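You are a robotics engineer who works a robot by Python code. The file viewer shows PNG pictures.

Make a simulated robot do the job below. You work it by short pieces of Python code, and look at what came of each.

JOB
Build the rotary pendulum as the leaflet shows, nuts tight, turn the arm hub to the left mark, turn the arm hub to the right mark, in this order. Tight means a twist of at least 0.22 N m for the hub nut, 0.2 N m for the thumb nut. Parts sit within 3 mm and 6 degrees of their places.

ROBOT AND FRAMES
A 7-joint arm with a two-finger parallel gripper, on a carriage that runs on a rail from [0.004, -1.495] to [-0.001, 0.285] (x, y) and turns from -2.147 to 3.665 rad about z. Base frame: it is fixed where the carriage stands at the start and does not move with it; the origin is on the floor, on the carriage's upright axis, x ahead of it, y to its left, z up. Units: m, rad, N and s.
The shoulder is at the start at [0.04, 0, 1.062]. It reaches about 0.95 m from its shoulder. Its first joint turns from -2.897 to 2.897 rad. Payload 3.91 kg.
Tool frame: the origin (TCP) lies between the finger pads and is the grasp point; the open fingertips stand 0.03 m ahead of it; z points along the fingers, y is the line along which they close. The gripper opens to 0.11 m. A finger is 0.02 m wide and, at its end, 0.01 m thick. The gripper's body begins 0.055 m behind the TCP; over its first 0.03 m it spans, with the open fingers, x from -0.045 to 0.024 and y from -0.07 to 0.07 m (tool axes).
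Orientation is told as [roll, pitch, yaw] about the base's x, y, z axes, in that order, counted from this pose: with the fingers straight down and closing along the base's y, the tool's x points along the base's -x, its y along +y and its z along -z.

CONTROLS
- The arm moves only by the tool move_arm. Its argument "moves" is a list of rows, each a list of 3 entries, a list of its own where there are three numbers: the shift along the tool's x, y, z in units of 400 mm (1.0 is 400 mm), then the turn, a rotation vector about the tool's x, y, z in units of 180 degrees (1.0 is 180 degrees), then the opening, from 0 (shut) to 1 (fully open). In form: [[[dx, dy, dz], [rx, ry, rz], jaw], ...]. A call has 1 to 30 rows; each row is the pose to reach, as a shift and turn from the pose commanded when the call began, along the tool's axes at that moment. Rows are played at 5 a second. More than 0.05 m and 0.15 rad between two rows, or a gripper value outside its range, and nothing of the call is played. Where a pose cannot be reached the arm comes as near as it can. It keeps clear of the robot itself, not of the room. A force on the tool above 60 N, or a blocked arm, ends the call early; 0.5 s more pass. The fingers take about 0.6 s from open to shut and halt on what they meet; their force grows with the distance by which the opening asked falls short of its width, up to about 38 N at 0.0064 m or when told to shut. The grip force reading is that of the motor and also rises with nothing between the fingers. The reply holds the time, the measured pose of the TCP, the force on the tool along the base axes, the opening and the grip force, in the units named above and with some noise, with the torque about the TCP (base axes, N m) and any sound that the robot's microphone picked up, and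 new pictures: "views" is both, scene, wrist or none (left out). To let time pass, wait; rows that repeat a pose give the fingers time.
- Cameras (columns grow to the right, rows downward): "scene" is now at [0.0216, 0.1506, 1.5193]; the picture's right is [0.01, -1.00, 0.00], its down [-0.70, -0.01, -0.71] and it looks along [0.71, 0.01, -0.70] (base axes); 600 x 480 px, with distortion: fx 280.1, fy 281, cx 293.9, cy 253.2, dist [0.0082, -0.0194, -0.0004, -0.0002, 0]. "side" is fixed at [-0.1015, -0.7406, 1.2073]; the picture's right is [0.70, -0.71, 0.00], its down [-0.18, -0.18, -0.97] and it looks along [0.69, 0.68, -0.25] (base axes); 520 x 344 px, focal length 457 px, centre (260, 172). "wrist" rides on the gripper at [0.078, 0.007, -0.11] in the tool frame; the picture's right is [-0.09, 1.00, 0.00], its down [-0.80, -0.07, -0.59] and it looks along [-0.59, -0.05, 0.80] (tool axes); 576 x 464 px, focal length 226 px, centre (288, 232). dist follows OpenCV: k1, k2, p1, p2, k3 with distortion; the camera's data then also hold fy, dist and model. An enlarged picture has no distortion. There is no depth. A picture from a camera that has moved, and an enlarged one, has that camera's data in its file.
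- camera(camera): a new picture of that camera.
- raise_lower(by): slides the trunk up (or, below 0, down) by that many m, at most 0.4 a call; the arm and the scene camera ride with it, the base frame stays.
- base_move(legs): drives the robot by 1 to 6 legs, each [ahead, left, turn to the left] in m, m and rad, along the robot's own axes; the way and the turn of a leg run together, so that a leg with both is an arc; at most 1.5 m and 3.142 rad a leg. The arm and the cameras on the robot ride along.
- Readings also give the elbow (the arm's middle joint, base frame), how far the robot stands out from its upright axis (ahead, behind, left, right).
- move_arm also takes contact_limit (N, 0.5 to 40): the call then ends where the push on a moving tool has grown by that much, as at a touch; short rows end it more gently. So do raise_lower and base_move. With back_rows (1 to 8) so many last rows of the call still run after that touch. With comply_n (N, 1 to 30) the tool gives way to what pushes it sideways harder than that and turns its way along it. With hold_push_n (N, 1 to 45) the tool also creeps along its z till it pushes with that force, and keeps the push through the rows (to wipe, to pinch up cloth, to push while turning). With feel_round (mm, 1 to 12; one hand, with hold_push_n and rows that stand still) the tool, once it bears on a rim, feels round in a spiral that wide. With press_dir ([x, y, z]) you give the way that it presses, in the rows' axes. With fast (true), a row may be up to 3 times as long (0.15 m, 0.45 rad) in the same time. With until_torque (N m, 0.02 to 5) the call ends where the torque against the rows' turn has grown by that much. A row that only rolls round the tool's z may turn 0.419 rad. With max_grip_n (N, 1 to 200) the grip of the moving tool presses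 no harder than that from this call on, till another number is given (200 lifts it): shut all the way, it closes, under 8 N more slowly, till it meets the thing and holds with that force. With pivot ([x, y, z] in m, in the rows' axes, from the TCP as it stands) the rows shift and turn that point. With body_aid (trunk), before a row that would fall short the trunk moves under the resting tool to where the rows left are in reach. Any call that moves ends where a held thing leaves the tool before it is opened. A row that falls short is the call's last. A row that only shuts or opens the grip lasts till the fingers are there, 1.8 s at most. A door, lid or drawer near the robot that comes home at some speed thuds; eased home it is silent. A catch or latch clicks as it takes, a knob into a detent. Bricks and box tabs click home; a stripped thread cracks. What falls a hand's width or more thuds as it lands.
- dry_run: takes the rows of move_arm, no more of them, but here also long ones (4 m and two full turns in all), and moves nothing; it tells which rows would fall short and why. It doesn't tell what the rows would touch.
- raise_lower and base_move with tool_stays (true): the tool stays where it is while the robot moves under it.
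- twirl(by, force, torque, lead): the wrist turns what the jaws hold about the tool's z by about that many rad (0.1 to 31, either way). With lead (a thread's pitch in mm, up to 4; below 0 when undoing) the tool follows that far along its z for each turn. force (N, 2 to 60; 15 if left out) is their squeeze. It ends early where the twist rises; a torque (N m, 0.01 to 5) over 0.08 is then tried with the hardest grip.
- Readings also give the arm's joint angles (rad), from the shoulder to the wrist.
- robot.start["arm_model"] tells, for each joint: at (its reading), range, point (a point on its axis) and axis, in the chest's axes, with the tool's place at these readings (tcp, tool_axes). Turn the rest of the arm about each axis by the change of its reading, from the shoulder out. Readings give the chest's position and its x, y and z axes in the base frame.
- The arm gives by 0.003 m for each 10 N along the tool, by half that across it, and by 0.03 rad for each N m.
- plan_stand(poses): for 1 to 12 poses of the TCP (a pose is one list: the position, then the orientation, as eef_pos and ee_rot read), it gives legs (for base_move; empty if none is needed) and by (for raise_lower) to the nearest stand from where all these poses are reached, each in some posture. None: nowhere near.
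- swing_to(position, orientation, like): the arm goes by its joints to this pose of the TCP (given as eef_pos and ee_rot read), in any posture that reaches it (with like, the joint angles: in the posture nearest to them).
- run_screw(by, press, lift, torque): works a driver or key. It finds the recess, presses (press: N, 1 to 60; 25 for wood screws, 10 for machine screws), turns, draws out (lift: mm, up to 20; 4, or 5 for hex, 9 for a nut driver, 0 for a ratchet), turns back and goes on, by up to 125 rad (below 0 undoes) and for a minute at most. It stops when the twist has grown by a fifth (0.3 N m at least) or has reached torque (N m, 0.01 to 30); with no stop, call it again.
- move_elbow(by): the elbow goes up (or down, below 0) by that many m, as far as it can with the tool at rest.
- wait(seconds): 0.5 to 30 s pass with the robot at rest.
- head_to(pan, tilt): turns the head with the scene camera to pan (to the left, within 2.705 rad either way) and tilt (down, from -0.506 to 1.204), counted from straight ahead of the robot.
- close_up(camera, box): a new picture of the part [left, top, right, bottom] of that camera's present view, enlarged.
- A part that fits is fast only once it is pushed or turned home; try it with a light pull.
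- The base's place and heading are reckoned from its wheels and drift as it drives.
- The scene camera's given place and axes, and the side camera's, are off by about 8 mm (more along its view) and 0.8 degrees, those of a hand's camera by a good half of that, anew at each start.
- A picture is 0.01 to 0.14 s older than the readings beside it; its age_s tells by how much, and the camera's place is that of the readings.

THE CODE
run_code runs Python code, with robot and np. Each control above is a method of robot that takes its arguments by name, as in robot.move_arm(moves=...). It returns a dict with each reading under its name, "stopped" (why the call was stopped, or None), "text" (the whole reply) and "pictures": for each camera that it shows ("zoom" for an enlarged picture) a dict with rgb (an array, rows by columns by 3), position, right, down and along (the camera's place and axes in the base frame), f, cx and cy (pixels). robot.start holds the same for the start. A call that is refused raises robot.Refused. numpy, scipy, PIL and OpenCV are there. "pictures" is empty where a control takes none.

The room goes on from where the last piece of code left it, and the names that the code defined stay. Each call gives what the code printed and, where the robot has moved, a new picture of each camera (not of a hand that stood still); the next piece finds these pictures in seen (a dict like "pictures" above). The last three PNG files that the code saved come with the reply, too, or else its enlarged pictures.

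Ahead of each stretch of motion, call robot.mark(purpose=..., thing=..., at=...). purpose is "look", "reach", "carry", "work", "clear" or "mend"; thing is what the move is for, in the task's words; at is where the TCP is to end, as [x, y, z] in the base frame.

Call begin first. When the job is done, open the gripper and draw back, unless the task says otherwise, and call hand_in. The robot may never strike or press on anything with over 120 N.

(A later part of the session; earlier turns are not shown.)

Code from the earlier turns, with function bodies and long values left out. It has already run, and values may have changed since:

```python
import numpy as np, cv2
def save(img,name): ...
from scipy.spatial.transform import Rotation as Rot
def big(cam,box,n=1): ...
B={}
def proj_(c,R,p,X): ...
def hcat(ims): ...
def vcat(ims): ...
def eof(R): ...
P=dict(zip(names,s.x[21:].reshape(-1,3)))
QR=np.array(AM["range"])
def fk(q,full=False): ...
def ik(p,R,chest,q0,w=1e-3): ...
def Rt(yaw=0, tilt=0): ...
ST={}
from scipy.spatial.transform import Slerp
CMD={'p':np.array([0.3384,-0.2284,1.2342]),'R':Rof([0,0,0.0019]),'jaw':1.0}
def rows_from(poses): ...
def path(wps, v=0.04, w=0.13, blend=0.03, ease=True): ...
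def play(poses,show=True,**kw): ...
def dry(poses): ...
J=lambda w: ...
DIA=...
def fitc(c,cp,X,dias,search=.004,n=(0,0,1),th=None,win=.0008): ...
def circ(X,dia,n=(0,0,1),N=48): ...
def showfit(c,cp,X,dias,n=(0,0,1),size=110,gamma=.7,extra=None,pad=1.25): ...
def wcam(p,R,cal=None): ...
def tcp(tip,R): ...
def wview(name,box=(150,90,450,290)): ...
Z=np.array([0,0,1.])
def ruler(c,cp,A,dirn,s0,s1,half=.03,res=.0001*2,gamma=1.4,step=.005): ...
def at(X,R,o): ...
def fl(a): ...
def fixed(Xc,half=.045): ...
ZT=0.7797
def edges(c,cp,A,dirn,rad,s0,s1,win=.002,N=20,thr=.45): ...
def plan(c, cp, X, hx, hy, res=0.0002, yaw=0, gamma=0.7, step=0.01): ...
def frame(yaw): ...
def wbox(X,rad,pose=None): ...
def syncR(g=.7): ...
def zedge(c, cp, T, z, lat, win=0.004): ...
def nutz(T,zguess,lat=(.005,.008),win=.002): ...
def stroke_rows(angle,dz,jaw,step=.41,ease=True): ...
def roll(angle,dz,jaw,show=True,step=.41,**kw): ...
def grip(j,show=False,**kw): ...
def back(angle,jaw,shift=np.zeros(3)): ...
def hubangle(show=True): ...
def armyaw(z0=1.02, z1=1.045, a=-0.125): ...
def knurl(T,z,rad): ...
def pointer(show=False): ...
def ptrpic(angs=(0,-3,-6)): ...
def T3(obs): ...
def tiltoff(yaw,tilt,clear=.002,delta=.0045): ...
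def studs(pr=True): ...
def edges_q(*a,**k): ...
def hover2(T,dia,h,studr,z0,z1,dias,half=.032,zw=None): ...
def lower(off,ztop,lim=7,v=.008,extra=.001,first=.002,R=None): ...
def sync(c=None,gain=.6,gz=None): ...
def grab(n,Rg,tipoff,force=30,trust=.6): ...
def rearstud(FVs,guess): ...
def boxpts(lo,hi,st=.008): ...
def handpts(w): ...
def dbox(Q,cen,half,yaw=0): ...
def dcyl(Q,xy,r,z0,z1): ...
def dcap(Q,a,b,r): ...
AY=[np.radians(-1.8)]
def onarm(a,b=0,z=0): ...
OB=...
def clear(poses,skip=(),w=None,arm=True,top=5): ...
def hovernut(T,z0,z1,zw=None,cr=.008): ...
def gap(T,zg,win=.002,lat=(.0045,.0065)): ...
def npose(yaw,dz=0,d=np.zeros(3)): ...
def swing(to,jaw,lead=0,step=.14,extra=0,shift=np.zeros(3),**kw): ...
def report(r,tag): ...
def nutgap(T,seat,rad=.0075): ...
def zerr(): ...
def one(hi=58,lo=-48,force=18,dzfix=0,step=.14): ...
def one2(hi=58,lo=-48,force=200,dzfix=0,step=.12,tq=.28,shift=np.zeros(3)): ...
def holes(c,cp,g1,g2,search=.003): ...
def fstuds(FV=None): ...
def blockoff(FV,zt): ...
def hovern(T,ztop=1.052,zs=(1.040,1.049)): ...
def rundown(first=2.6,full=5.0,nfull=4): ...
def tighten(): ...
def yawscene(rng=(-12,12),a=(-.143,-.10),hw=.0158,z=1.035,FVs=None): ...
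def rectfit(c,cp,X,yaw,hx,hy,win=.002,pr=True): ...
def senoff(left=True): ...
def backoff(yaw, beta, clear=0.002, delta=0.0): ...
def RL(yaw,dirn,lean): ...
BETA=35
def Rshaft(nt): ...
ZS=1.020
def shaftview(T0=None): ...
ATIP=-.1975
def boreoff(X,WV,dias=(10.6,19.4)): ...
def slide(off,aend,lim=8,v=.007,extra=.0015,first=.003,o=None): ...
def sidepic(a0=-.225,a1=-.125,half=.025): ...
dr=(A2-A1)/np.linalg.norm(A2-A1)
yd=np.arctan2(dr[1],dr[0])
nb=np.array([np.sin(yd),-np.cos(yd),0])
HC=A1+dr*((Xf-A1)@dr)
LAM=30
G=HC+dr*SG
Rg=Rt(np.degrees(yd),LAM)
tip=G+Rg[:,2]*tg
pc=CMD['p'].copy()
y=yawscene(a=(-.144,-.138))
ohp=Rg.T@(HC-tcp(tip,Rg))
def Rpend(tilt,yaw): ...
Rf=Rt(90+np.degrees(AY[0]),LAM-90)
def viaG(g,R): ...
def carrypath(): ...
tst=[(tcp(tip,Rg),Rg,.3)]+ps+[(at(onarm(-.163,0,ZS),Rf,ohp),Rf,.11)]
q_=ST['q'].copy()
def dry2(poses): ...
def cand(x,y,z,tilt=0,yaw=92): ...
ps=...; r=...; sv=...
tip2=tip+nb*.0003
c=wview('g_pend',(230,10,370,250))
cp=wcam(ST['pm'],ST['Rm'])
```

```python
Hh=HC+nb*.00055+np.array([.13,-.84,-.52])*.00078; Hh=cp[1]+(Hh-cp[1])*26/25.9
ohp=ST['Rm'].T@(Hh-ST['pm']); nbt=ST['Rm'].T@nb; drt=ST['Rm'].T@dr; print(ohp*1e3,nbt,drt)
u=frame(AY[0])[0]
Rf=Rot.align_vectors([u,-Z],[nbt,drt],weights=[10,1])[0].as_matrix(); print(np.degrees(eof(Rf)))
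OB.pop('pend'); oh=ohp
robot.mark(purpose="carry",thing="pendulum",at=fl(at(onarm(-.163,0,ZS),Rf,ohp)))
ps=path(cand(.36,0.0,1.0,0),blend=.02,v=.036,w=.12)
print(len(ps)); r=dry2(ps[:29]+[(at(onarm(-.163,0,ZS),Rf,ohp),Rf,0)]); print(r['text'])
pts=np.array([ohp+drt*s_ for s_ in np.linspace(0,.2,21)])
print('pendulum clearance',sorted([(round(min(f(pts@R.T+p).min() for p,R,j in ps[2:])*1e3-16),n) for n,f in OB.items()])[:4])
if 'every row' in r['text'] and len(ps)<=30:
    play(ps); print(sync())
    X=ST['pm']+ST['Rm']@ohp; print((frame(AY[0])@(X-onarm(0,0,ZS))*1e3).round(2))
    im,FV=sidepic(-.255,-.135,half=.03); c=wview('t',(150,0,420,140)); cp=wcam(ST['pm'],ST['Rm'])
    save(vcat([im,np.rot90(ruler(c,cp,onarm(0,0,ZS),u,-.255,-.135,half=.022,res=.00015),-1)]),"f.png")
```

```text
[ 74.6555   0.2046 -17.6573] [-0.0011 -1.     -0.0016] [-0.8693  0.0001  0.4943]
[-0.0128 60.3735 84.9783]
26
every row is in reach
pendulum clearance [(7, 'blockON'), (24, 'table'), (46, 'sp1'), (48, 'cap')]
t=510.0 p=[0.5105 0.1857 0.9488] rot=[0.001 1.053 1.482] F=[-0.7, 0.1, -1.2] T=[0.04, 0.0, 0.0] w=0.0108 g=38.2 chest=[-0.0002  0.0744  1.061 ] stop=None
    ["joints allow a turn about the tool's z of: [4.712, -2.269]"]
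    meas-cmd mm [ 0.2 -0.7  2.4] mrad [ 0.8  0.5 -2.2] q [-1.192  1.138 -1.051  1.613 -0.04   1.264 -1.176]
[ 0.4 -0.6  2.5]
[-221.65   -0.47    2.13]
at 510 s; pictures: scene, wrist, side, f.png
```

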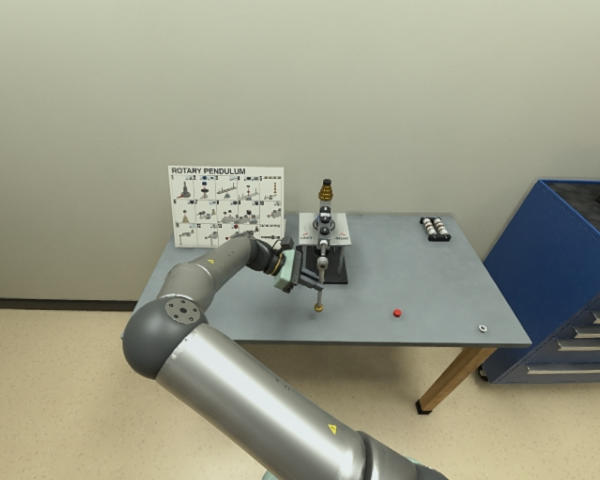

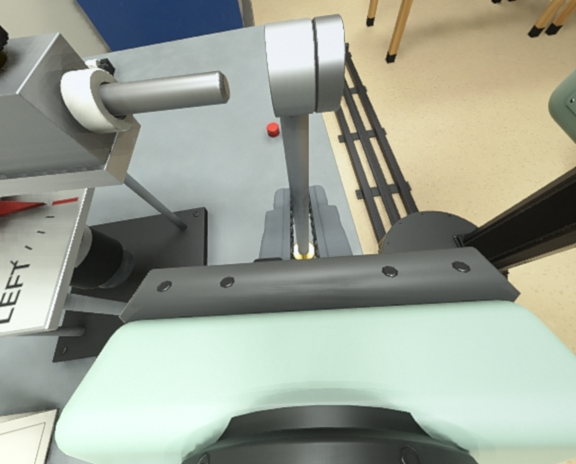

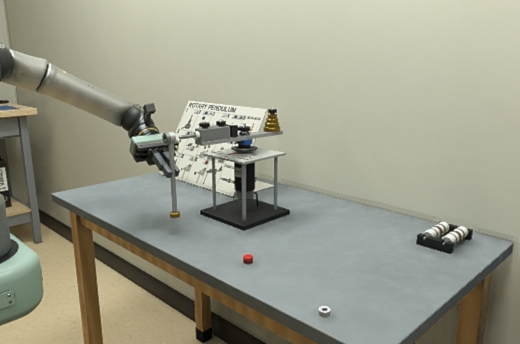

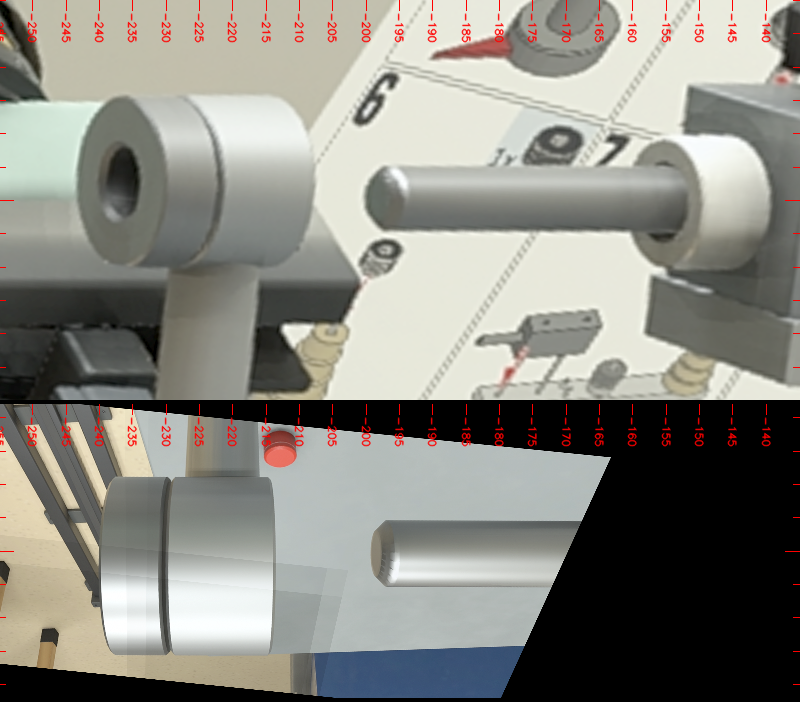

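```python
print(sync(gain=1.0) if False else '')
X=ST['pm']+ST['Rm']@oh; uu,bb,_=frame(AY[0]); print('by readings',(frame(AY[0])@(X-onarm(0,0,ZS))*1e3).round(2))
FV=fixed(onarm(-.205,0,ZS),half=.045)
cw=wview('t',(200,120,400,280)); cpw=wcam(ST['pm'],ST['Rm'])
A0=onarm(0,0,ZS)
res={}
for nm,(c,cp) in zip(['side','scene','wrist'],FV+[(cw,cpw)]):
    print(nm,cp[1])
    e1=edges(c,cp,A0,uu,.0049,-.194,-.180,win=.003)
    e2=edges(c,cp,A0,uu,.013,-.234,-.217,win=.005)
    res[nm]=(e1,e2)
ims=[ruler(c,cp,A0,uu,-.25,-.15,half=.025,res=.00015) for c,cp in FV+[(cw,cpw)]]
save(hcat(ims),'a.png')
```

```text
by readings [-221.65   -0.47    2.13]
side [-0.0989 -0.7388  1.208 ]
   right= [-0.02 -0.19 -0.98] left edge -0.23 (0.017) right edge -0.28 (0.055)
   right= [-0.02 -0.19 -0.98] left edge -2.74 (0.018) right edge -3.19 (0.010)
scene [0.0234 0.2276 1.5249]
   right= [-0.09 -1.    0.04] left edge -0.90 (0.057) right edge -0.26 (0.055)
   right= [-0.09 -1.    0.04] left edge -1.37 (0.054) right edge -1.01 (0.052)
wrist [0.5165 0.2456 1.0705]
   right= [-0.05 -0.53  0.85] left edge -1.43 (0.000) right edge -2.93 (0.000)
   right= [-0.05 -0.53  0.85] left edge -5.00 (0.001) right edge 3.18 (0.000)
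at 510 s; pictures: a.png
```

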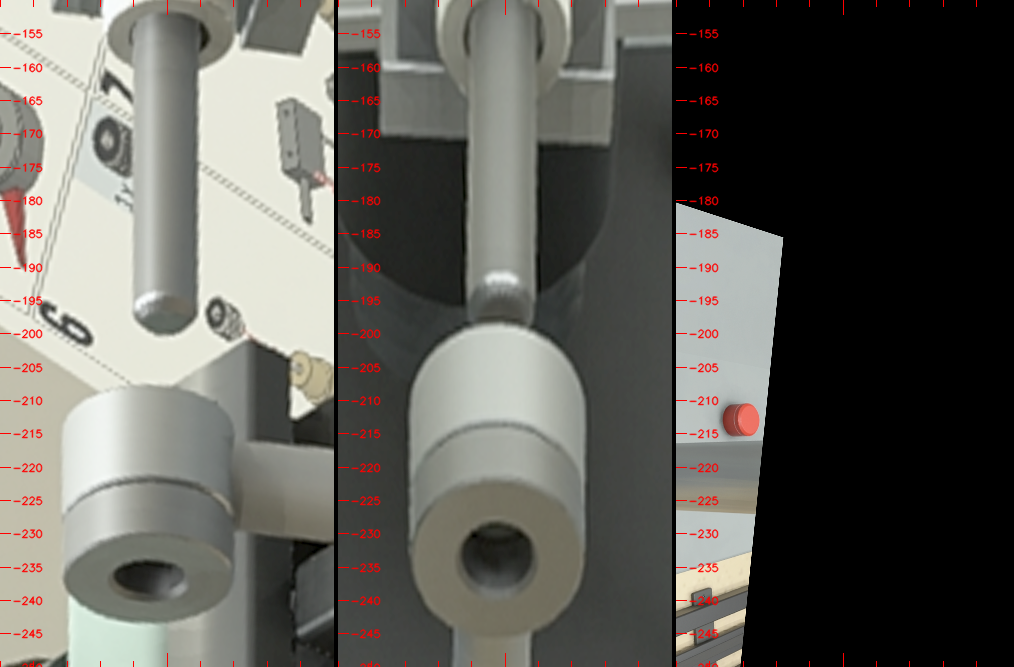

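```python
off=bb*.0006+np.array([0,0,.0026]); p0=CMD['p'].copy(); R=CMD['R']
robot.mark(purpose="carry",thing="pendulum",at=list(p0-off+uu*.0585))
play([(p0-off*.6+uu*.003,R,0.),(p0-off+uu*.008,R,0.),(p0-off+uu*.011,R,0.)],contact_limit=8)
print(sync())
def headchk(a):
    X=ST['pm']+ST['Rm']@oh; print('by readings',(frame(AY[0])@(X-onarm(0,0,ZS))*1e3).round(2))
    FV=fixed(onarm(-.2,0,ZS),half=.045)
    cw=wview('t',(330,40,520,230)); cpw=wcam(ST['pm'],ST['Rm'])
    for nm,(c,cp) in zip(['side','scene'],FV):
        print(nm); e1=edges(c,cp,A0,uu,.0049,-.184,-.168,win=.003); e2=edges(c,cp,A0,uu,.013,a-.013,a+.004,win=.003)
    return FV
FV=headchk(-.2105)
bx=proj_(robot.camera(camera='wrist')['pictures']['wrist'],*wcam(ST['pm'],ST['Rm']),onarm(-.2,0,ZS))[0]; print(bx)
cw=wview('t',(max(0,bx[0]-130),max(0,bx[1]-105),min(576,bx[0]+130),min(464,bx[1]+105))); cpw=wcam(ST['pm'],ST['Rm'])
ims=[ruler(c,cp,A0,uu,-.24,-.15,half=.025,res=.00015) for c,cp in FV+[(cw,cpw)]]
save(hcat(ims),'a.png')
```

```text
t=511.0 p=[0.521 0.184 0.946] rot=[0.001 1.053 1.482] F=[0.8, 0.4, -1.6] T=[0.0, -0.01, 0.0] w=0.0108 g=37.8 chest=[-0.0002  0.0744  1.061 ] stop=None
    ["joints allow a turn about the tool's z of: [4.712, -2.269]"]
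    meas-cmd mm [-0.5 -0.4  0.1] mrad [ 0.8  0.5 -2.2] q [-1.164  1.148 -1.044  1.583 -0.042  1.267 -1.18 ]
[-0.1 -1.1 -0.2]
by readings [-210.73   -1.71   -0.58]
side
   right= [-0.02 -0.19 -0.98] left edge -0.28 (0.017) right edge -0.27 (0.055)
   right= [-0.02 -0.19 -0.98] left edge -0.43 (0.011) right edge -0.71 (0.007)
scene
   right= [-0.09 -1.    0.04] left edge -0.84 (0.055) right edge -0.19 (0.051)
   right= [-0.09 -1.    0.04] left edge 0.36 (0.041) right edge 0.58 (0.034)
[260.0315  78.4487]
at 511 s; pictures: scene, wrist, side, a.png
```

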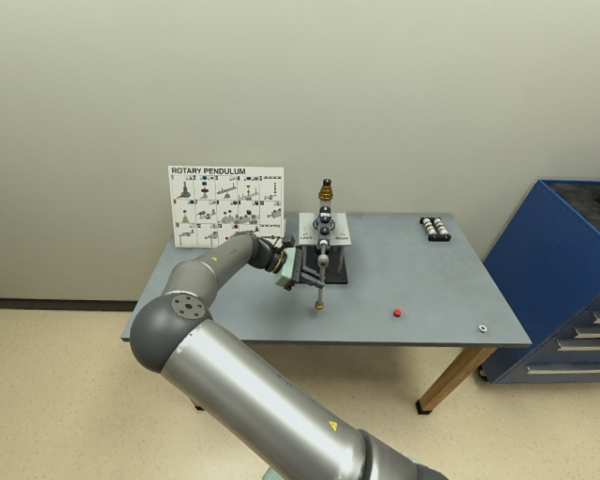

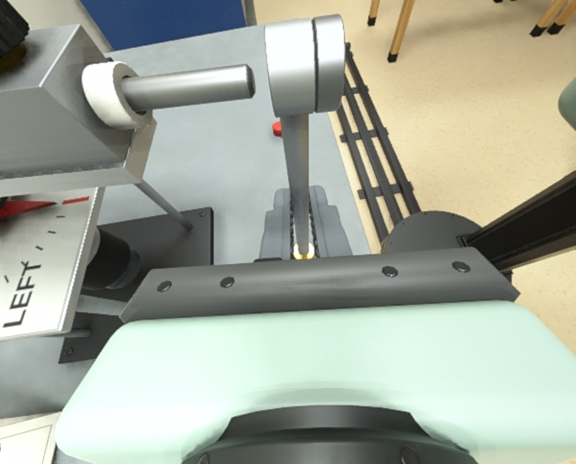

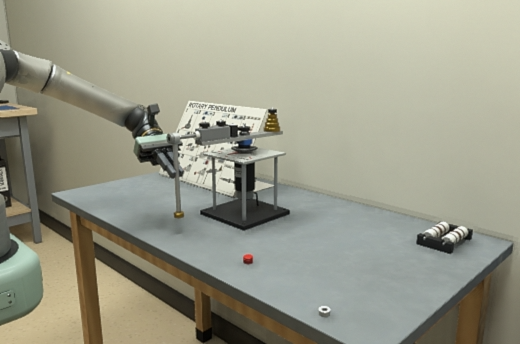

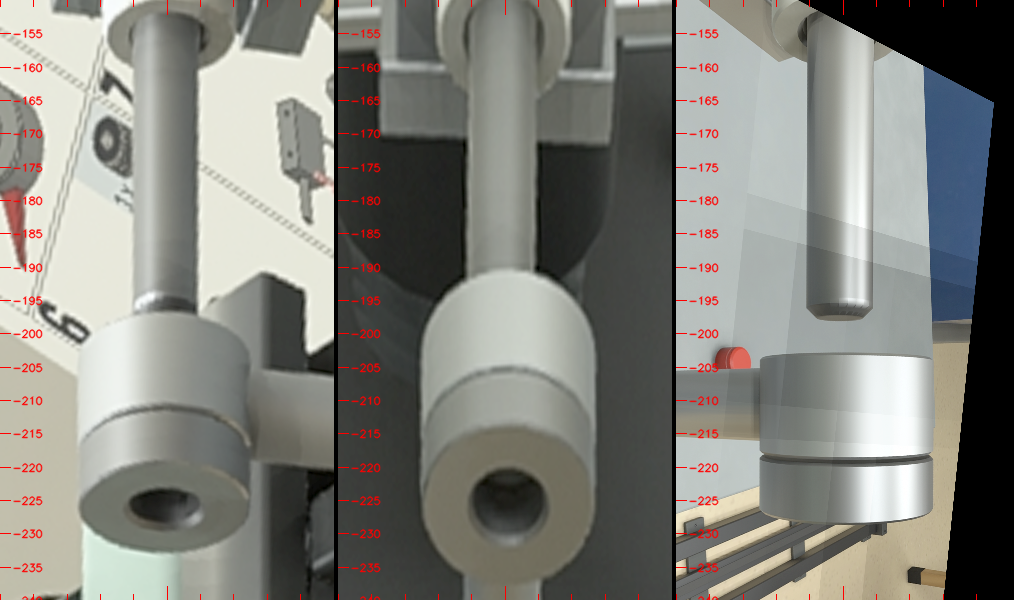

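```python
off=bb*-.0007+np.array([0,0,.0005])
X=slide(off,-.163,lim=9,v=.007,extra=.001,first=.0025)
im,FV=sidepic(-.22,-.13); save(im,'a.png')
```

```text
t=513.8 p=[0.5701 0.181  0.9456] rot=[0.001 1.053 1.482] F=[-0.6, 0.6, -1.6] T=[0.0, -0.06, 0.02] w=0.0108 g=38.5 chest=[0.     0.0739 1.059 ] stop=None
    ["joints allow a turn about the tool's z of: [4.887, -2.269]", 'heard: snap']
    meas-cmd mm [0.1 0.7 0.3] mrad [ 0.8  0.5 -2.2] q [-1.044  1.201 -1.028  1.396 -0.04   1.33  -1.216]
[0.8 0.4 0.4]
part at [-161.51   -0.76   -0.86]
at 514 s; pictures: scene, wrist, side, a.png
```

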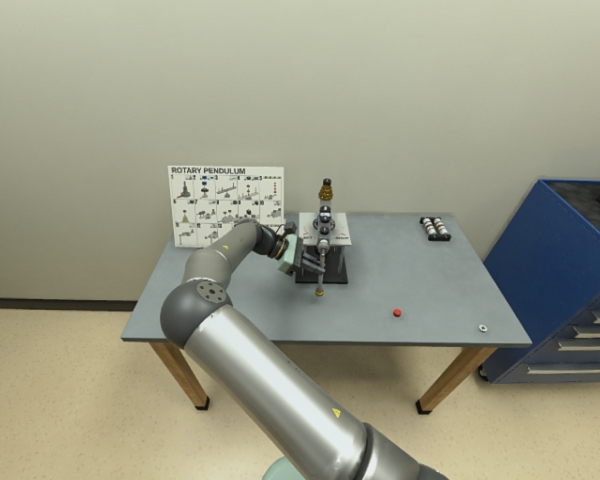

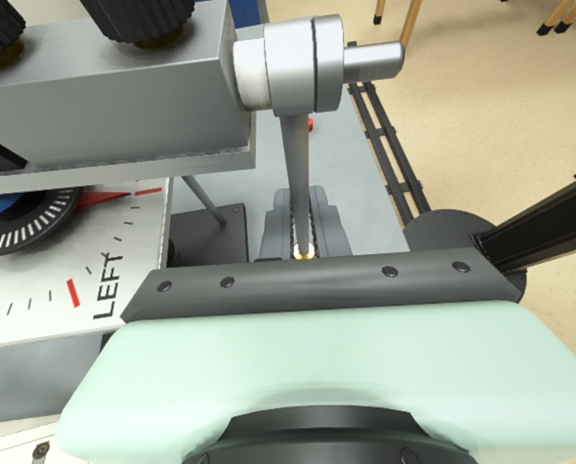

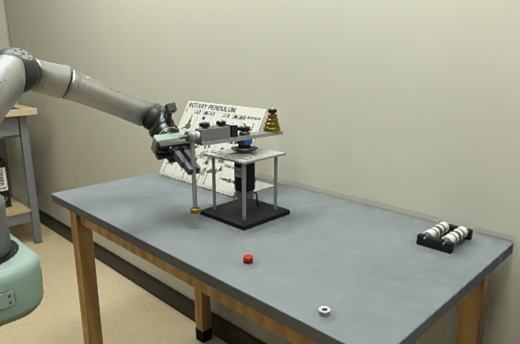

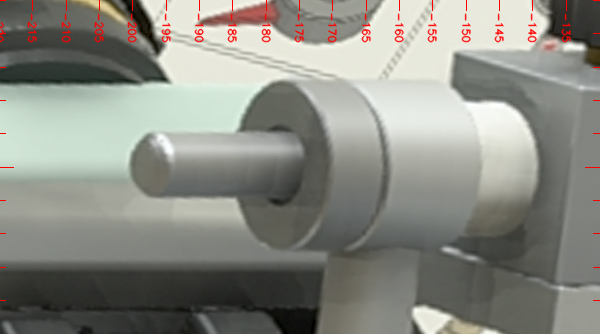

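```python
cw=wview('t',(190,0,440,200)); cpw=wcam(ST['pm'],ST['Rm'])
im=np.rot90(ruler(cw,cpw,A0,uu,-.21,-.13,half=.02,res=.00012),-1)
save(im,'a.png')
print(OB)
print(P['spN'],P['cap'],DIA)
```

```text
{'table': <function <lambda> at 0x7fbfe25ef920>, 'plate': <function <lambda> at 0x7fbfe25ef100>, 'base': <function <lambda> at 0x7fbfe25eefc0>, 'posts': <function <lambda> at 0x7fbfe25eeca0>, 'hub': <function <lambda> at 0x7fbfe25efa60>, 'bar': <function <lambda> at 0x7fbfe25eec00>, 'fstuds': <function <lambda> at 0x7fbfe25efec0>, 'rear': <function <lambda> at 0x7fbfe293df80>, 'leaflet': <function <lambda> at 0x7fbfe25eff60>, 'rollers': <function <lambda> at 0x7fbfe25ef9c0>, 'spN': <function <lambda>.<locals>.<lambda> at 0x7fbfe264bba0>, 'cap': <function <lambda>.<locals>.<lambda> at 0x7fbfe264b7e0>, 'blockON': <function <lambda> at 0x7fbfe293f380>, 'nutF2': <function <lambda> at 0x7fbfe293ede0>, 'nutF1': <function <lambda> at 0x7fbfe293e700>, 'senON': <function <lambda> at 0x7fbfe2678540>, 'sp1': <function <lambda> at 0x7fbfe266ccc0>}
[ 0.4737 -0.3229  0.7895] [ 0.5231 -0.0822  0.7935] {'washer': (10, 29), 'blue': (20.8, 43.2), 'enc': (20.8, 31), 'w1': (8, 49), 'w2': (8.4, 39.8), 'w3': (8.4, 32.9), 'w4': (8.4, 25.9), 'nutA': (7.4, 25.2), 'nutB': (7.4, 25.2), 'nutC': (7.4, 25.2), 'hnut': (9.4, 32.4), 'spN': (10.6, 19.4), 'spF': (10.6, 19.4), 'cap': (21,), 'bh1': (6.8,), 'bh2': (6.8,)}
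at 514 s; pictures: a.png
```

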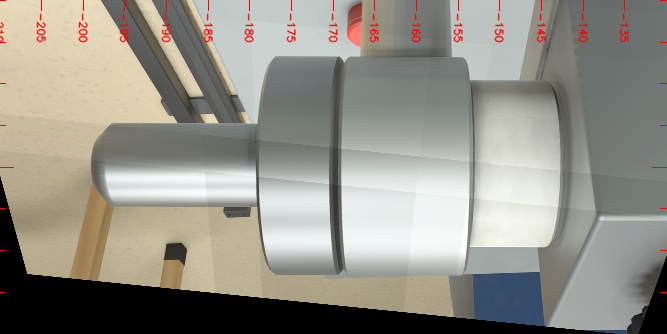

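```python
def seg(Q,A,B):
    A=np.array(A);B=np.array(B); d=B-A; t=np.clip((Q-A)@d/(d@d),0,1); return np.linalg.norm(Q-A-t[:,None]*d,axis=1)
OB['rod']=lambda Q: seg(Q,onarm(-.162,0,ZS),onarm(-.162,0,.83))-.006
OB['bob']=lambda Q: seg(Q,onarm(-.162,0,.815),onarm(-.162,0,.835))-.018
OB['head']=lambda Q: seg(Q,onarm(-.160,0,ZS),onarm(-.172,0,ZS))-.0135
OB['shaft']=lambda Q: seg(Q,onarm(-.160,0,ZS),onarm(-.194,0,ZS))-.005
YS=45; Rg=Rt(YS,-BETA); to=backoff(YS,35,clear=.002,delta=.003)
foot=np.r_[P['spN'][:2],ZT]; pg=tcp(foot+to,Rg); pre=pg+[0,0,.025]
p0=CMD['p'].copy(); R0_=CMD['R'].copy(); jo=J(.033)
p1=p0-R0_[:,2]*.04
wps=[(p1,R0_,jo),(np.array([.43,.21,.975]),Rt(85,-52),jo),(np.array([.41,.02,.94]),Rt(75,-42),jo),(pre+[-.01,.03,.04],Rg,jo),(pre,Rg,jo)]
ps=path(wps,v=.045,blend=.025)
clear(ps[1:],w=.033,top=9); dry(ps)
nt_=Rg.T@(-Z); Rs_=Rshaft(nt_); oh_=Rg.T@(P['spN']-pg)
hov=at(onarm(-.219,0,ZS),Rs_,oh_); print(pg,hov,oh_)
sv=dict(CMD); CMD.update(p=pg,R=Rg)
wps2=[(pg+[0,0,.05],Rg,0),(np.array([.45,-.10,.97]),Rt(20,10),0),(hov-uu*.04,Rs_,0),(hov,Rs_,0)]
ps2=path(wps2,v=.045); CMD.update(sv)
r=dry2(ps+ps2); print(r['text']); clear(ps+ps2,skip=('spN','table','rod'),top=6)
```

```text
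clear: [('fing-rod', 15, 0), ('fing-spN', 18, 16), ('fing-table', 27, 16), ('body-blockON', 32, 5), ('body-shaft', 32, 5), ('fing-bar', 33, 0), ('fing-blockON', 42, 0), ('body-head', 45, 5), ('fing-head', 48, 0)] of 17 q [ 0.01  1.19 -0.88  1.42  0.26  0.93 -1.48]
every row is in reach
[ 0.4823 -0.3143  0.8123] [0.4885 0.1667 1.0322] [-0.0031  0.      0.0257]
every row is in reach
clear: [('fing-blockON', 15, 34), ('fing-shaft', 15, 34), ('body-plate', 26, 0), ('fing-head', 27, 34), ('body-blockON', 32, 6), ('body-shaft', 32, 6)] of 35 q [-0.79  0.11 -0.44  2.47  0.8  -0.46 -0.44]
at 514 s; pictures: scene, wrist, side
```

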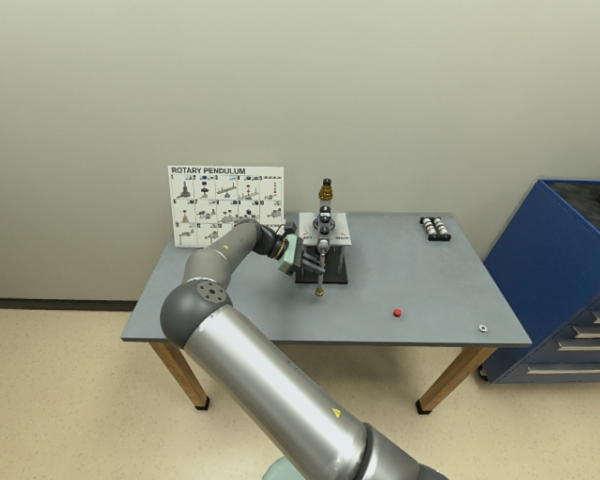

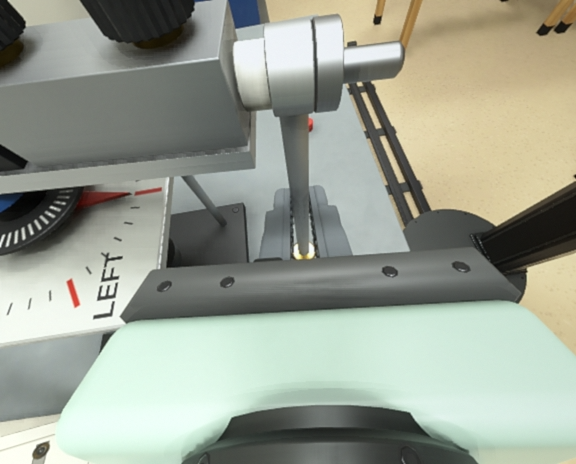

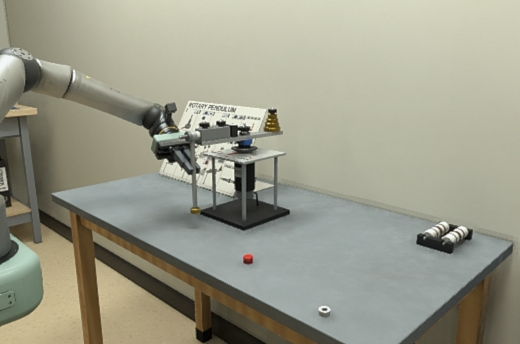

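```python
robot.mark(purpose="clear",thing="pendulum",at=list(p1))
play([(p0,R0_,jo)],show=True)
robot.mark(purpose="reach",thing="second white spacer",at=list(pg))
ps=path(wps,v=.045,blend=.025)
play(ps)
print(sync())
c=wview('t',wbox(P['spN'],.014)); cp=wcam(ST['pm'],ST['Rm'])
X,d,q=fitc(c,cp,P['spN'],DIA['spN'],search=.005); print('seen off',((X-P['spN'])*1e3).round(1),d.round(2),round(q,2))
im=showfit(c,cp,X,d,size=330); im2,FV=sidepic(-.22,-.13); save(hcat([im,im2]),'a.png')
```

```text
t=514.3 p=[0.5701 0.1811 0.9457] rot=[0.001 1.053 1.482] F=[-0.4, -0.1, 0.1] T=[0.02, -0.01, 0.02] w=0.0327 g=0.1 chest=[-0.0003  0.074   1.0591] stop=None
    ['mean force: [0.24, 0.04, -0.2]', "joints allow a turn about the tool's z of: [4.887, -2.269]"]
    meas-cmd mm [-0.4  0.6  0.2] mrad [ 0.8  0.5 -2.2] q [-1.044  1.201 -1.028  1.396 -0.038  1.33  -1.216]
t=518.4 p=[ 0.4818 -0.3137  0.8351] rot=[0.001 0.611 0.788] F=[-0.1, 0.7, -0.2] T=[0.01, 0.0, 0.01] w=0.0327 g=0.1 chest=[-0.0004  0.0741  1.0593] stop=None
    ["joints allow a turn about the tool's z of: [4.887, -2.269]"]
    meas-cmd mm [-0.5  0.6 -2.2] mrad [0.5 0.7 2. ] q [ 0.01   1.194 -0.883  1.426  0.274  0.929 -1.491]
[-0.8  0.5 -1.1]
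seen off [ 0.1 -0.4  0. ] [10.65 20.09] 0.97
at 518 s; pictures: scene, wrist, side, a.png
```

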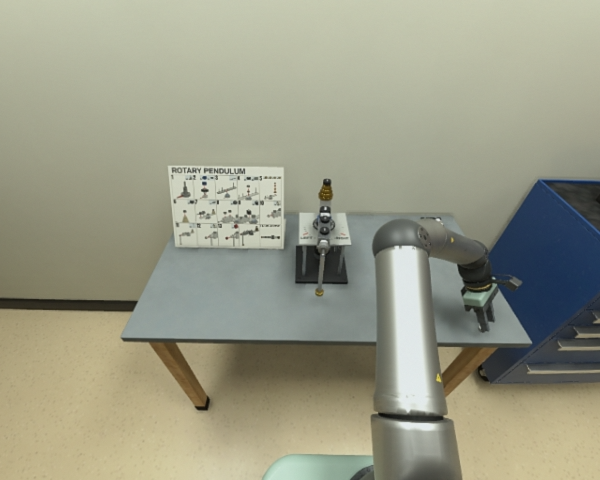

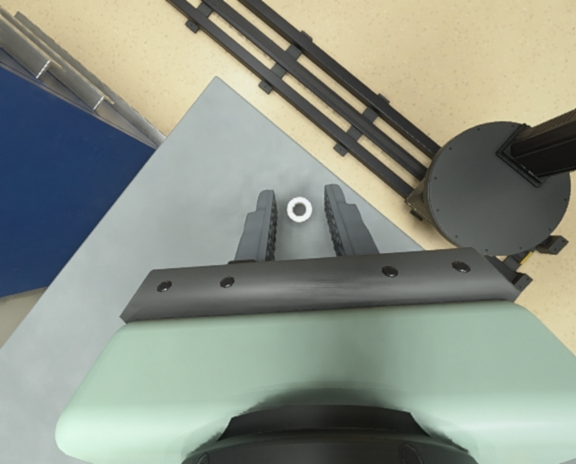

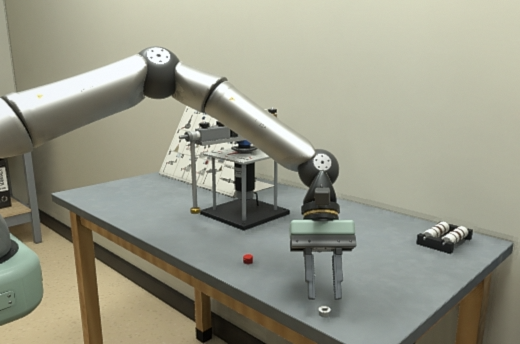

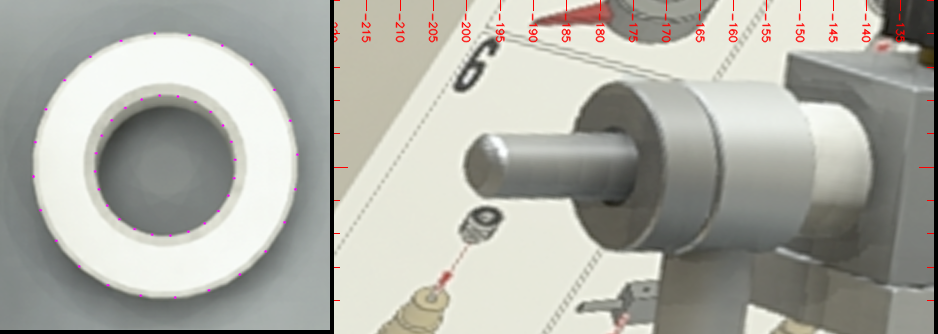

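```python
c=big('scene',[170,215,290,255],n=3); save(c['rgb'],'leaf.png')
print(ST['q'])
oh,im=grab('spN',Rg,to,force=35); nt=ST['Rm'].T@(-Z); print(oh,nt); save(im,'a.png')
```

```text
[ 0.01   1.194 -0.883  1.426  0.274  0.929 -1.491]
[-0.3  0.2 -0.4]
seen off [-0.1 -0.3  0. ] [10.64 20.04] 0.96
[-0.7  0.7  0.4]
t=520.1 p=[ 0.4817 -0.3127  0.8132] rot=[0.    0.606 0.787] F=[0.4, -0.5, -0.7] T=[-0.02, -0.01, 0.0] w=0.0186 g=37.8 chest=[-0.0003  0.074   1.0593] stop=None
    ['mean force: [0.26, 0.15, -0.07]', "joints allow a turn about the tool's z of: [4.887, -2.269]"]
    meas-cmd mm [-0.1  1.5  0.7] mrad [ 3.4 -3.4  1.6] q [ 0.023  1.229 -0.86   1.414  0.281  0.901 -1.471]
[-0.3  0.3  0.2]
in hand [-2.99  0.03 26.07] dia [10.61 20.  ] q 0.74 at [ 0.4729 -0.3228  0.7895]
[-0.003   0.      0.0261] [-0.5703 -0.0006  0.8214]
at 520 s; pictures: scene, wrist, side, leaf.png, a.png
```

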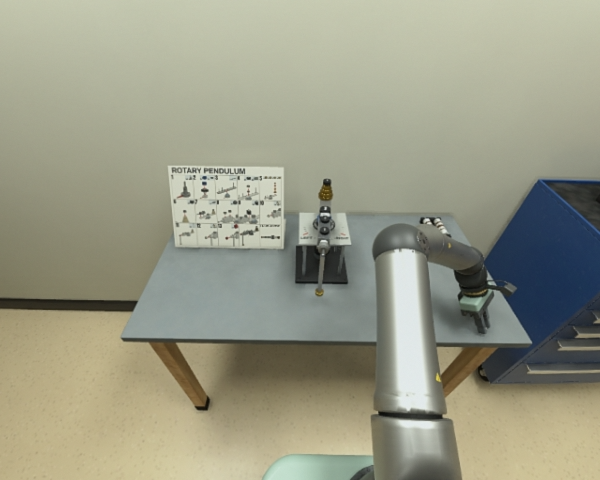

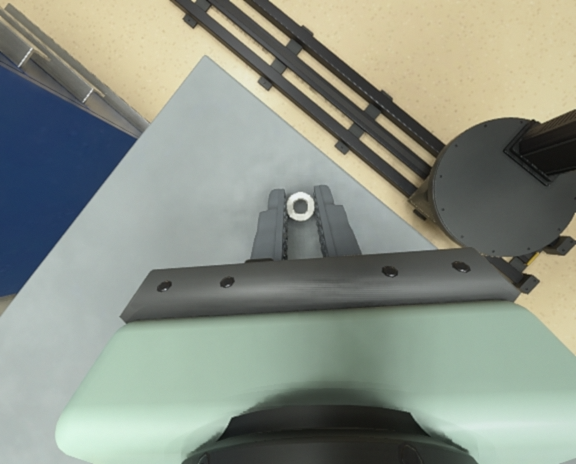

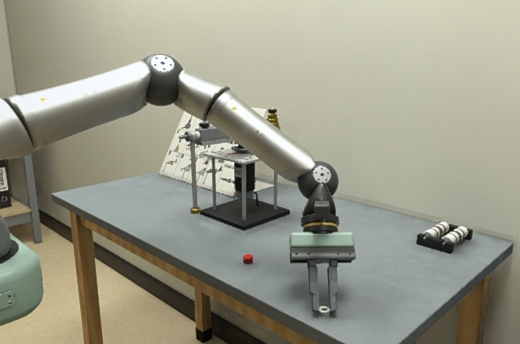

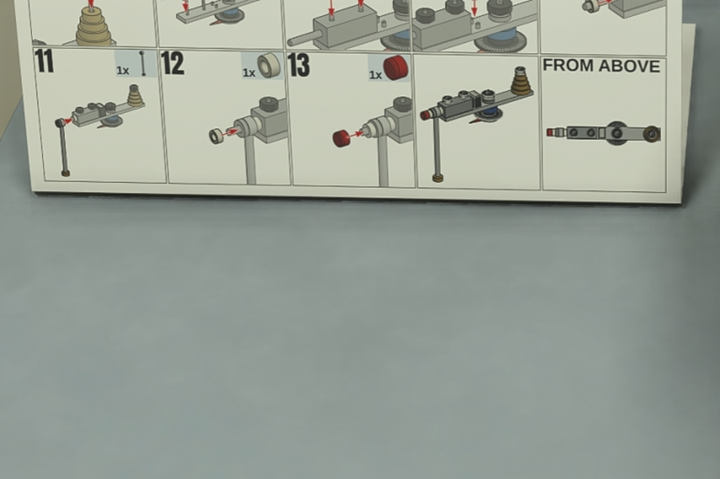

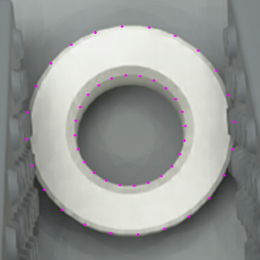

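```python
def simq(ps,q=None):
    q=ST['q'].copy() if q is None else q; Q=[q]; E=0
    for p,R,j in ps:
        q,e=ik(p,R,ST['chest'],q); Q.append(q); E=max(E,e)
    return np.array(Q),E
def chain(start,wps,**k):
    sv=dict(CMD); CMD.update(p=start[0],R=start[1],jaw=start[2]); ps=path(wps,**k); CMD.update(sv); return ps
pts=fk(ST['q'],True)[2]+ST['chest']; print('L',np.linalg.norm(pts[5]-ST['p']))
for roll in (0,-25,-45):
  for YC in (0,30,-30):
    Rs=Rot.from_rotvec(uu*np.radians(roll)).as_matrix()@Rshaft(nt)
    hov=at(onarm(-.215,0,ZS),Rs,oh); end=hov+uu*.027
    Rmid=Slerp([0,1],Rot.from_matrix([CMD['R'],Rs]))(.45).as_matrix()
    a=path([(CMD['p']+[0,0,.05],CMD['R'],0),(np.array([.46,-.08,.98]),Rmid,0),(hov-uu*.03,Rs,0),(hov,Rs,0),(end,Rs,0)],v=.045)
    Rc=Rt(YC,-35); toc=backoff(YC,35,clear=.003,delta=.003); pc=tcp(np.r_[P['cap'][:2],ZT]+toc,Rc)
    Rm2=Slerp([0,1],Rot.from_matrix([Rs,Rc]))(.6).as_matrix()
    b=chain(a[-1],[(end-uu*.05,Rs,0),(np.array([.46,0.0,.97]),Rm2,0),(pc+[0,0,.06],Rc,0),(pc,Rc,0)],v=.045)
    Qa,ea=simq(a); Qb,eb=simq(b,Qa[-1])
    print(roll,YC,'travel',np.abs(np.diff(Qa,axis=0)).sum().round(2),np.abs(np.diff(Qb,axis=0)).sum().round(2),'maxstep',np.abs(np.diff(Qa,axis=0)).max().round(2),np.abs(np.diff(Qb,axis=0)).max().round(2),Qa[-1].round(2),Qb[-1].round(2),round(ea,4),round(eb,4))
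print(QR)
```

```text
L 0.2025122858067606
0 0 travel 8.39 14.17 maxstep 0.21 1.16 [-1.12  0.24 -0.86  2.4   0.55 -0.36 -0.16] [ 0.6   1.17  0.62  1.29  2.5  -1.52 -3.  ] 0.0 0.0002
0 30 travel 8.39 8.07 maxstep 0.21 0.23 [-1.12  0.24 -0.86  2.4   0.55 -0.36 -0.16] [-0.36  1.23 -0.87  1.43  0.42  1.24 -1.02] 0.0 0.0
0 -30 travel 8.39 8.7 maxstep 0.21 0.27 [-1.12  0.24 -0.86  2.4   0.55 -0.36 -0.16] [-0.1   1.27 -0.85  1.27  0.78  1.61 -0.31] 0.0 0.0
-25 0 travel 7.95 7.07 maxstep 0.2 0.18 [-1.56  0.64 -1.31  2.33  0.9  -0.19 -0.54] [-0.24  1.3  -0.92  1.29  0.63  1.51 -0.7 ] 0.0 0.0
-25 30 travel 7.95 6.88 maxstep 0.2 0.16 [-1.56  0.64 -1.31  2.33  0.9  -0.19 -0.54] [-0.39  1.25 -0.92  1.43  0.47  1.25 -1.05] 0.0 0.0
-25 -30 travel 7.95 7.11 maxstep 0.2 0.16 [-1.56  0.64 -1.31  2.33  0.9  -0.19 -0.54] [-0.12  1.29 -0.9   1.27  0.83  1.63 -0.34] 0.0 0.0
-45 0 travel 7.72 6.69 maxstep 0.2 0.17 [-1.65  1.07 -1.46  2.28  0.92  0.02 -0.57] [-0.26  1.32 -0.97  1.29  0.68  1.54 -0.72] 0.0 0.0
-45 30 travel 7.72 6.53 maxstep 0.2 0.16 [-1.65  1.07 -1.46  2.28  0.92  0.02 -0.57] [-0.4   1.28 -0.96  1.43  0.51  1.27 -1.08] 0.0 0.0
-45 -30 travel 7.72 6.8 maxstep 0.2 0.15 [-1.65  1.07 -1.46  2.28  0.92  0.02 -0.57] [-0.14  1.32 -0.96  1.27  0.87  1.66 -0.36] 0.0 0.0
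[[-2.8623  2.8623]
 [-1.4661  2.0595]
 [-2.5656  2.5656]
 [ 0.0349  2.5656]
 [-2.8623  2.8623]
 [-2.0071  2.0071]
 [-3.002   3.002 ]]
at 520 s; pictures: none, as the robot has not moved
```

```python
ROLL=-35
Rs=Rot.from_rotvec(uu*np.radians(ROLL)).as_matrix()@Rshaft(nt)
hov=at(onarm(-.217,0,ZS),Rs,oh)
Rmid=Slerp([0,1],Rot.from_matrix([CMD['R'],Rs]))(.45).as_matrix()
ps=path([(CMD['p']+[0,0,.05],CMD['R'],0),(np.array([.455,-.08,.98]),Rmid,0),(hov-uu*.035,Rs,0),(hov,Rs,0)],v=.045)
OB.pop('spN',None); clear(ps[2:],w=.02,top=6); r=dry2(ps); print(r['text'])
if 'every row' in r['text']:
    robot.mark(purpose="carry",thing="second white spacer",at=list(hov+uu*.029))
    play(ps); print(sync())
    X,FV,WV=shaftview(); off,im=boreoff(X,WV)
    im2,FV=sidepic(-.24,-.15); save(hcat([im,im2]),'a.png')
```

```text
clear: [('fing-blockON', 14, 13), ('fing-shaft', 14, 13), ('fing-head', 25, 13), ('fing-rod', 43, 13), ('fing-sp1', 50, 13), ('fing-bar', 65, 13)] of 14 q [-1.72  0.87 -1.45  2.38  0.95 -0.07 -0.57]
every row is in reach
t=523.8 p=[0.4925 0.1749 1.0302] rot=[-0.883 -0.738  0.603] F=[0.2, 0.1, 0.7] T=[-0.03, -0.04, -0.02] w=0.0186 g=38.1 chest=[-0.0005  0.0741  1.0594] stop=None
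    ["joints allow a turn about the tool's z of: [4.189, -4.887]"]
    meas-cmd mm [1.7 1.3 0. ] mrad [2.5 1.5 0.5] q [-1.716  0.878 -1.456  2.372  0.838 -0.059 -0.445]
[ 1.2  0.9 -0.5]
by readings [-216.34    0.62   -0.4 ]
part [0.01 0.15 0.3 ] [ 9.9  19.49] 0.66 tip [6.98] 0.82 [-0.    0.27 -0.1 ]
offset along, left, up [-18.84   0.5   -0.  ] axis err deg [ 0.04 -0.16]
at 524 s; pictures: scene, wrist, side, a.png
```

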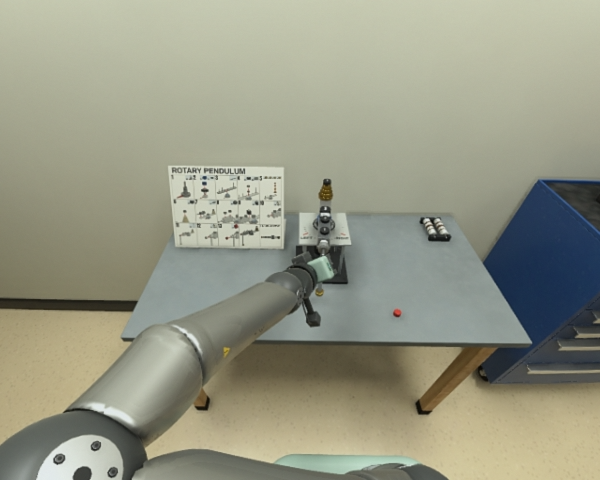

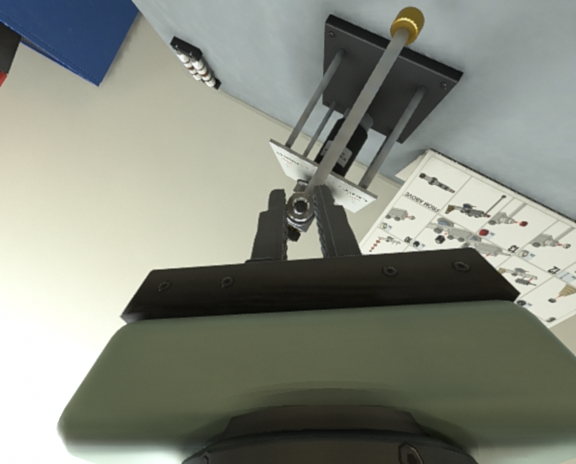

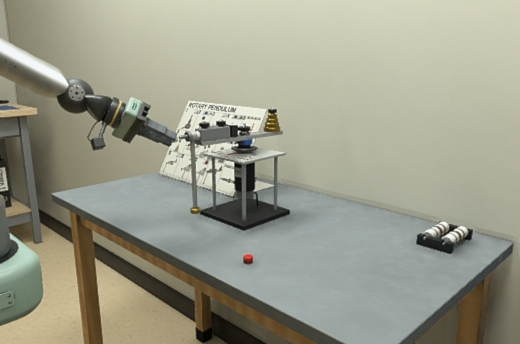

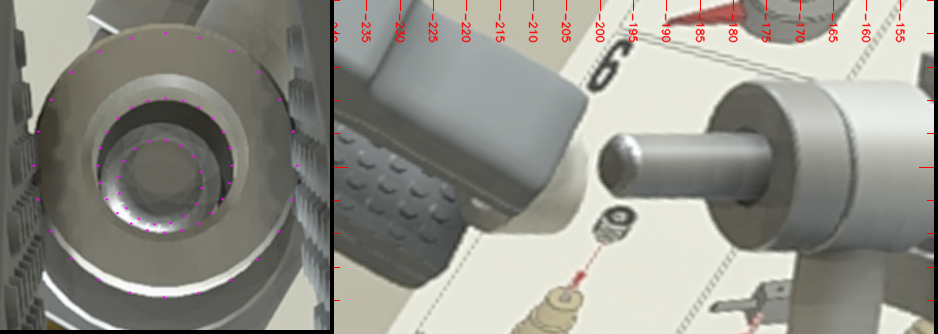

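```python
n=ST['Rm']@nt
Xs,d,q=fitc(*WV,X,(12.1,19.4),search=.001,n=n,win=.0004); print(((Xs-X)*1e3).round(2),d,q)
Tt,d2,q2=fitc(*WV,onarm(ATIP,0,ZS),(6.6,),search=.002,n=uu,win=.0005); print(d2,q2)
print('off',frame(AY[0])@(Xs-Tt)*1e3,'with oh',frame(AY[0])@(X-Tt)*1e3)
save(showfit(*WV,Xs,d,n=n,size=500,extra=circ(Tt,d2[0],uu,16)),'a.png')
```

```text
[-0.02 -0.21 -0.35] [12.1873 19.4962] 0.7250470809792844
[6.9825] 0.9890109890109892
off [-18.8376   0.1265  -0.6598] with oh [-18.8367   0.3379  -0.3074]
at 524 s; pictures: a.png
```

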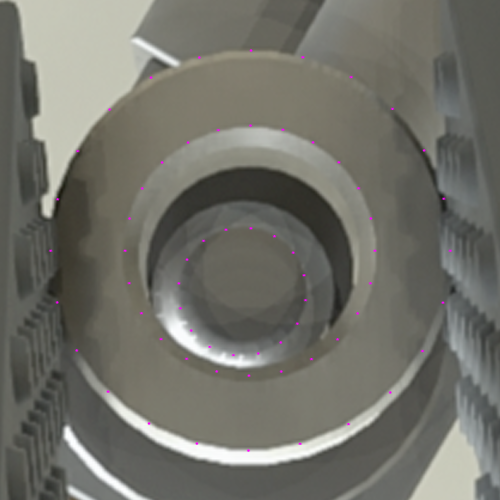

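```python
off=bb*.0001+np.array([0,0,-.0005])
X=slide(off,-.1875,lim=8,extra=.0012)
im2,FV=sidepic(-.23,-.14); c=wview('sp2on',(228,140,372,256)); B['sp2on_pose']=(ST['pm'].copy(),ST['Rm'].copy(),X.copy())
save(hcat([im2,cv2.resize(c['rgb'],(414,334))]),'a.png')
```

```text
t=525.8 p=[0.5203 0.1703 1.0302] rot=[-0.881 -0.733  0.604] F=[0.2, 0.2, 0.5] T=[0.0, 0.02, -0.02] w=0.0186 g=37.8 chest=[-0.0003  0.0741  1.0594] stop=None
    ["joints allow a turn about the tool's z of: [4.189, -4.887]"]
    meas-cmd mm [-1.1 -1.1 -0.2] mrad [0.9 6.5 2.8] q [-1.613  0.862 -1.403  2.304  0.815 -0.07  -0.452]
[-1.3 -2.2 -0. ]
part at [-187.31   -1.42    0.03]
at 526 s; pictures: scene, wrist, side, a.png
```

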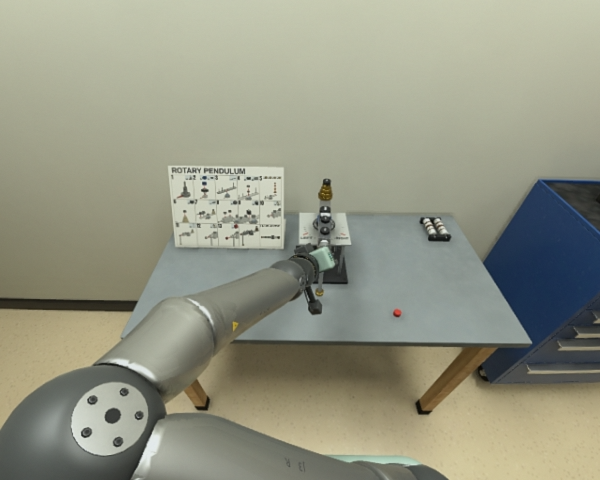

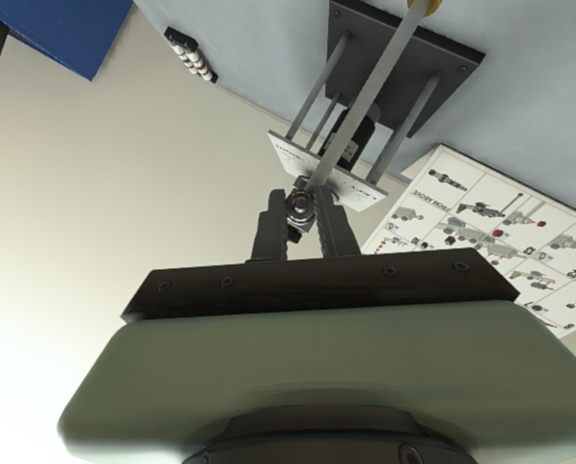

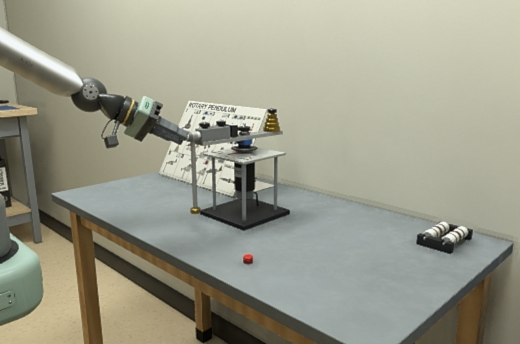

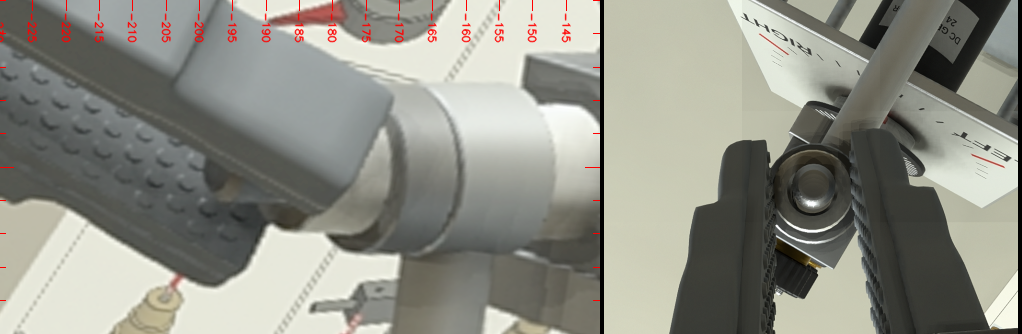

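```python
YC=30; Rc=Rt(YC,-BETA); toc=backoff(YC,35,clear=.002,delta=.004); pgc=tcp(np.r_[P['cap'][:2],ZT]+toc,Rc); prec=pgc+[0,0,.028]
jo=J(.036); p0=CMD['p'].copy(); Rs=CMD['R'].copy()
Rm2=Slerp([0,1],Rot.from_matrix([Rs,Rc]))(.55).as_matrix()
wps=[(p0-uu*.045,Rs,jo),(np.array([.455,0.04,.98]),Rm2,jo),(prec+[-.005,.005,.035],Rc,jo),(prec,Rc,jo)]
ps=chain((p0,Rs,jo),wps,v=.045,blend=.02)
clear(ps[1:],w=.036,top=7); Q,e=simq(ps); print(np.abs(np.diff(Q,axis=0)).max(),Q[-1].round(2)); r=dry2(ps); print(r['text'])
if 'every row' in r['text']:
    robot.mark(purpose="clear",thing="second white spacer",at=list(p0-uu*.045))
    play([(p0,Rs,jo)],show=False)
    B['open_sp2']=wview('open_sp2',(228,140,372,256)); B['open_sp2_pose']=(ST['pm'].copy(),ST['Rm'].copy())
    robot.mark(purpose="reach",thing="red cap",at=list(pgc))
    play(path(wps,v=.045,blend=.02)); print(sync())
    c=wview('t',wbox(P['cap'],.016)); cp=wcam(ST['pm'],ST['Rm'])
    X,d,q=fitc(c,cp,P['cap'],DIA['cap'],search=.005); print('seen off',((X-P['cap'])*1e3).round(1),d.round(2),round(q,2))
    im=showfit(c,cp,X,d,size=334); im2,FV=sidepic(-.22,-.13); save(hcat([im,im2,cv2.resize(B['open_sp2']['rgb'],(414,334))]),'a.png')
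```

```text
clear: [('fing-cap', 17, 14), ('fing-table', 30, 14), ('fing-blockON', 30, 0), ('fing-shaft', 30, 0), ('fore-plate', 42, 14), ('fing-head', 43, 0), ('fore-head', 45, 14)] of 15 q [-0.39  1.2  -0.92  1.44  0.43  1.28 -1.05]
0.16577132119307614 [-0.39  1.2  -0.93  1.44  0.43  1.28 -1.05]
every row is in reach
t=530.2 p=[ 0.5348 -0.074   0.8425] rot=[0.    0.61  0.521] F=[-0.7, 0.3, 0.1] T=[0.02, 0.04, -0.02] w=0.0353 g=0.2 chest=[-0.0003  0.0741  1.0592] stop=None
    ["joints allow a turn about the tool's z of: [4.538, -2.793]"]
    meas-cmd mm [0.3 1.6 2.2] mrad [ 0.4 -0.7 -2.6] q [-0.398  1.204 -0.937  1.443  0.445  1.286 -1.052]
[0.4 1.5 1.9]
seen off [ 0.6 -0.2  0. ] [20.6] 0.52
at 530 s; pictures: scene, wrist, side, a.png
```

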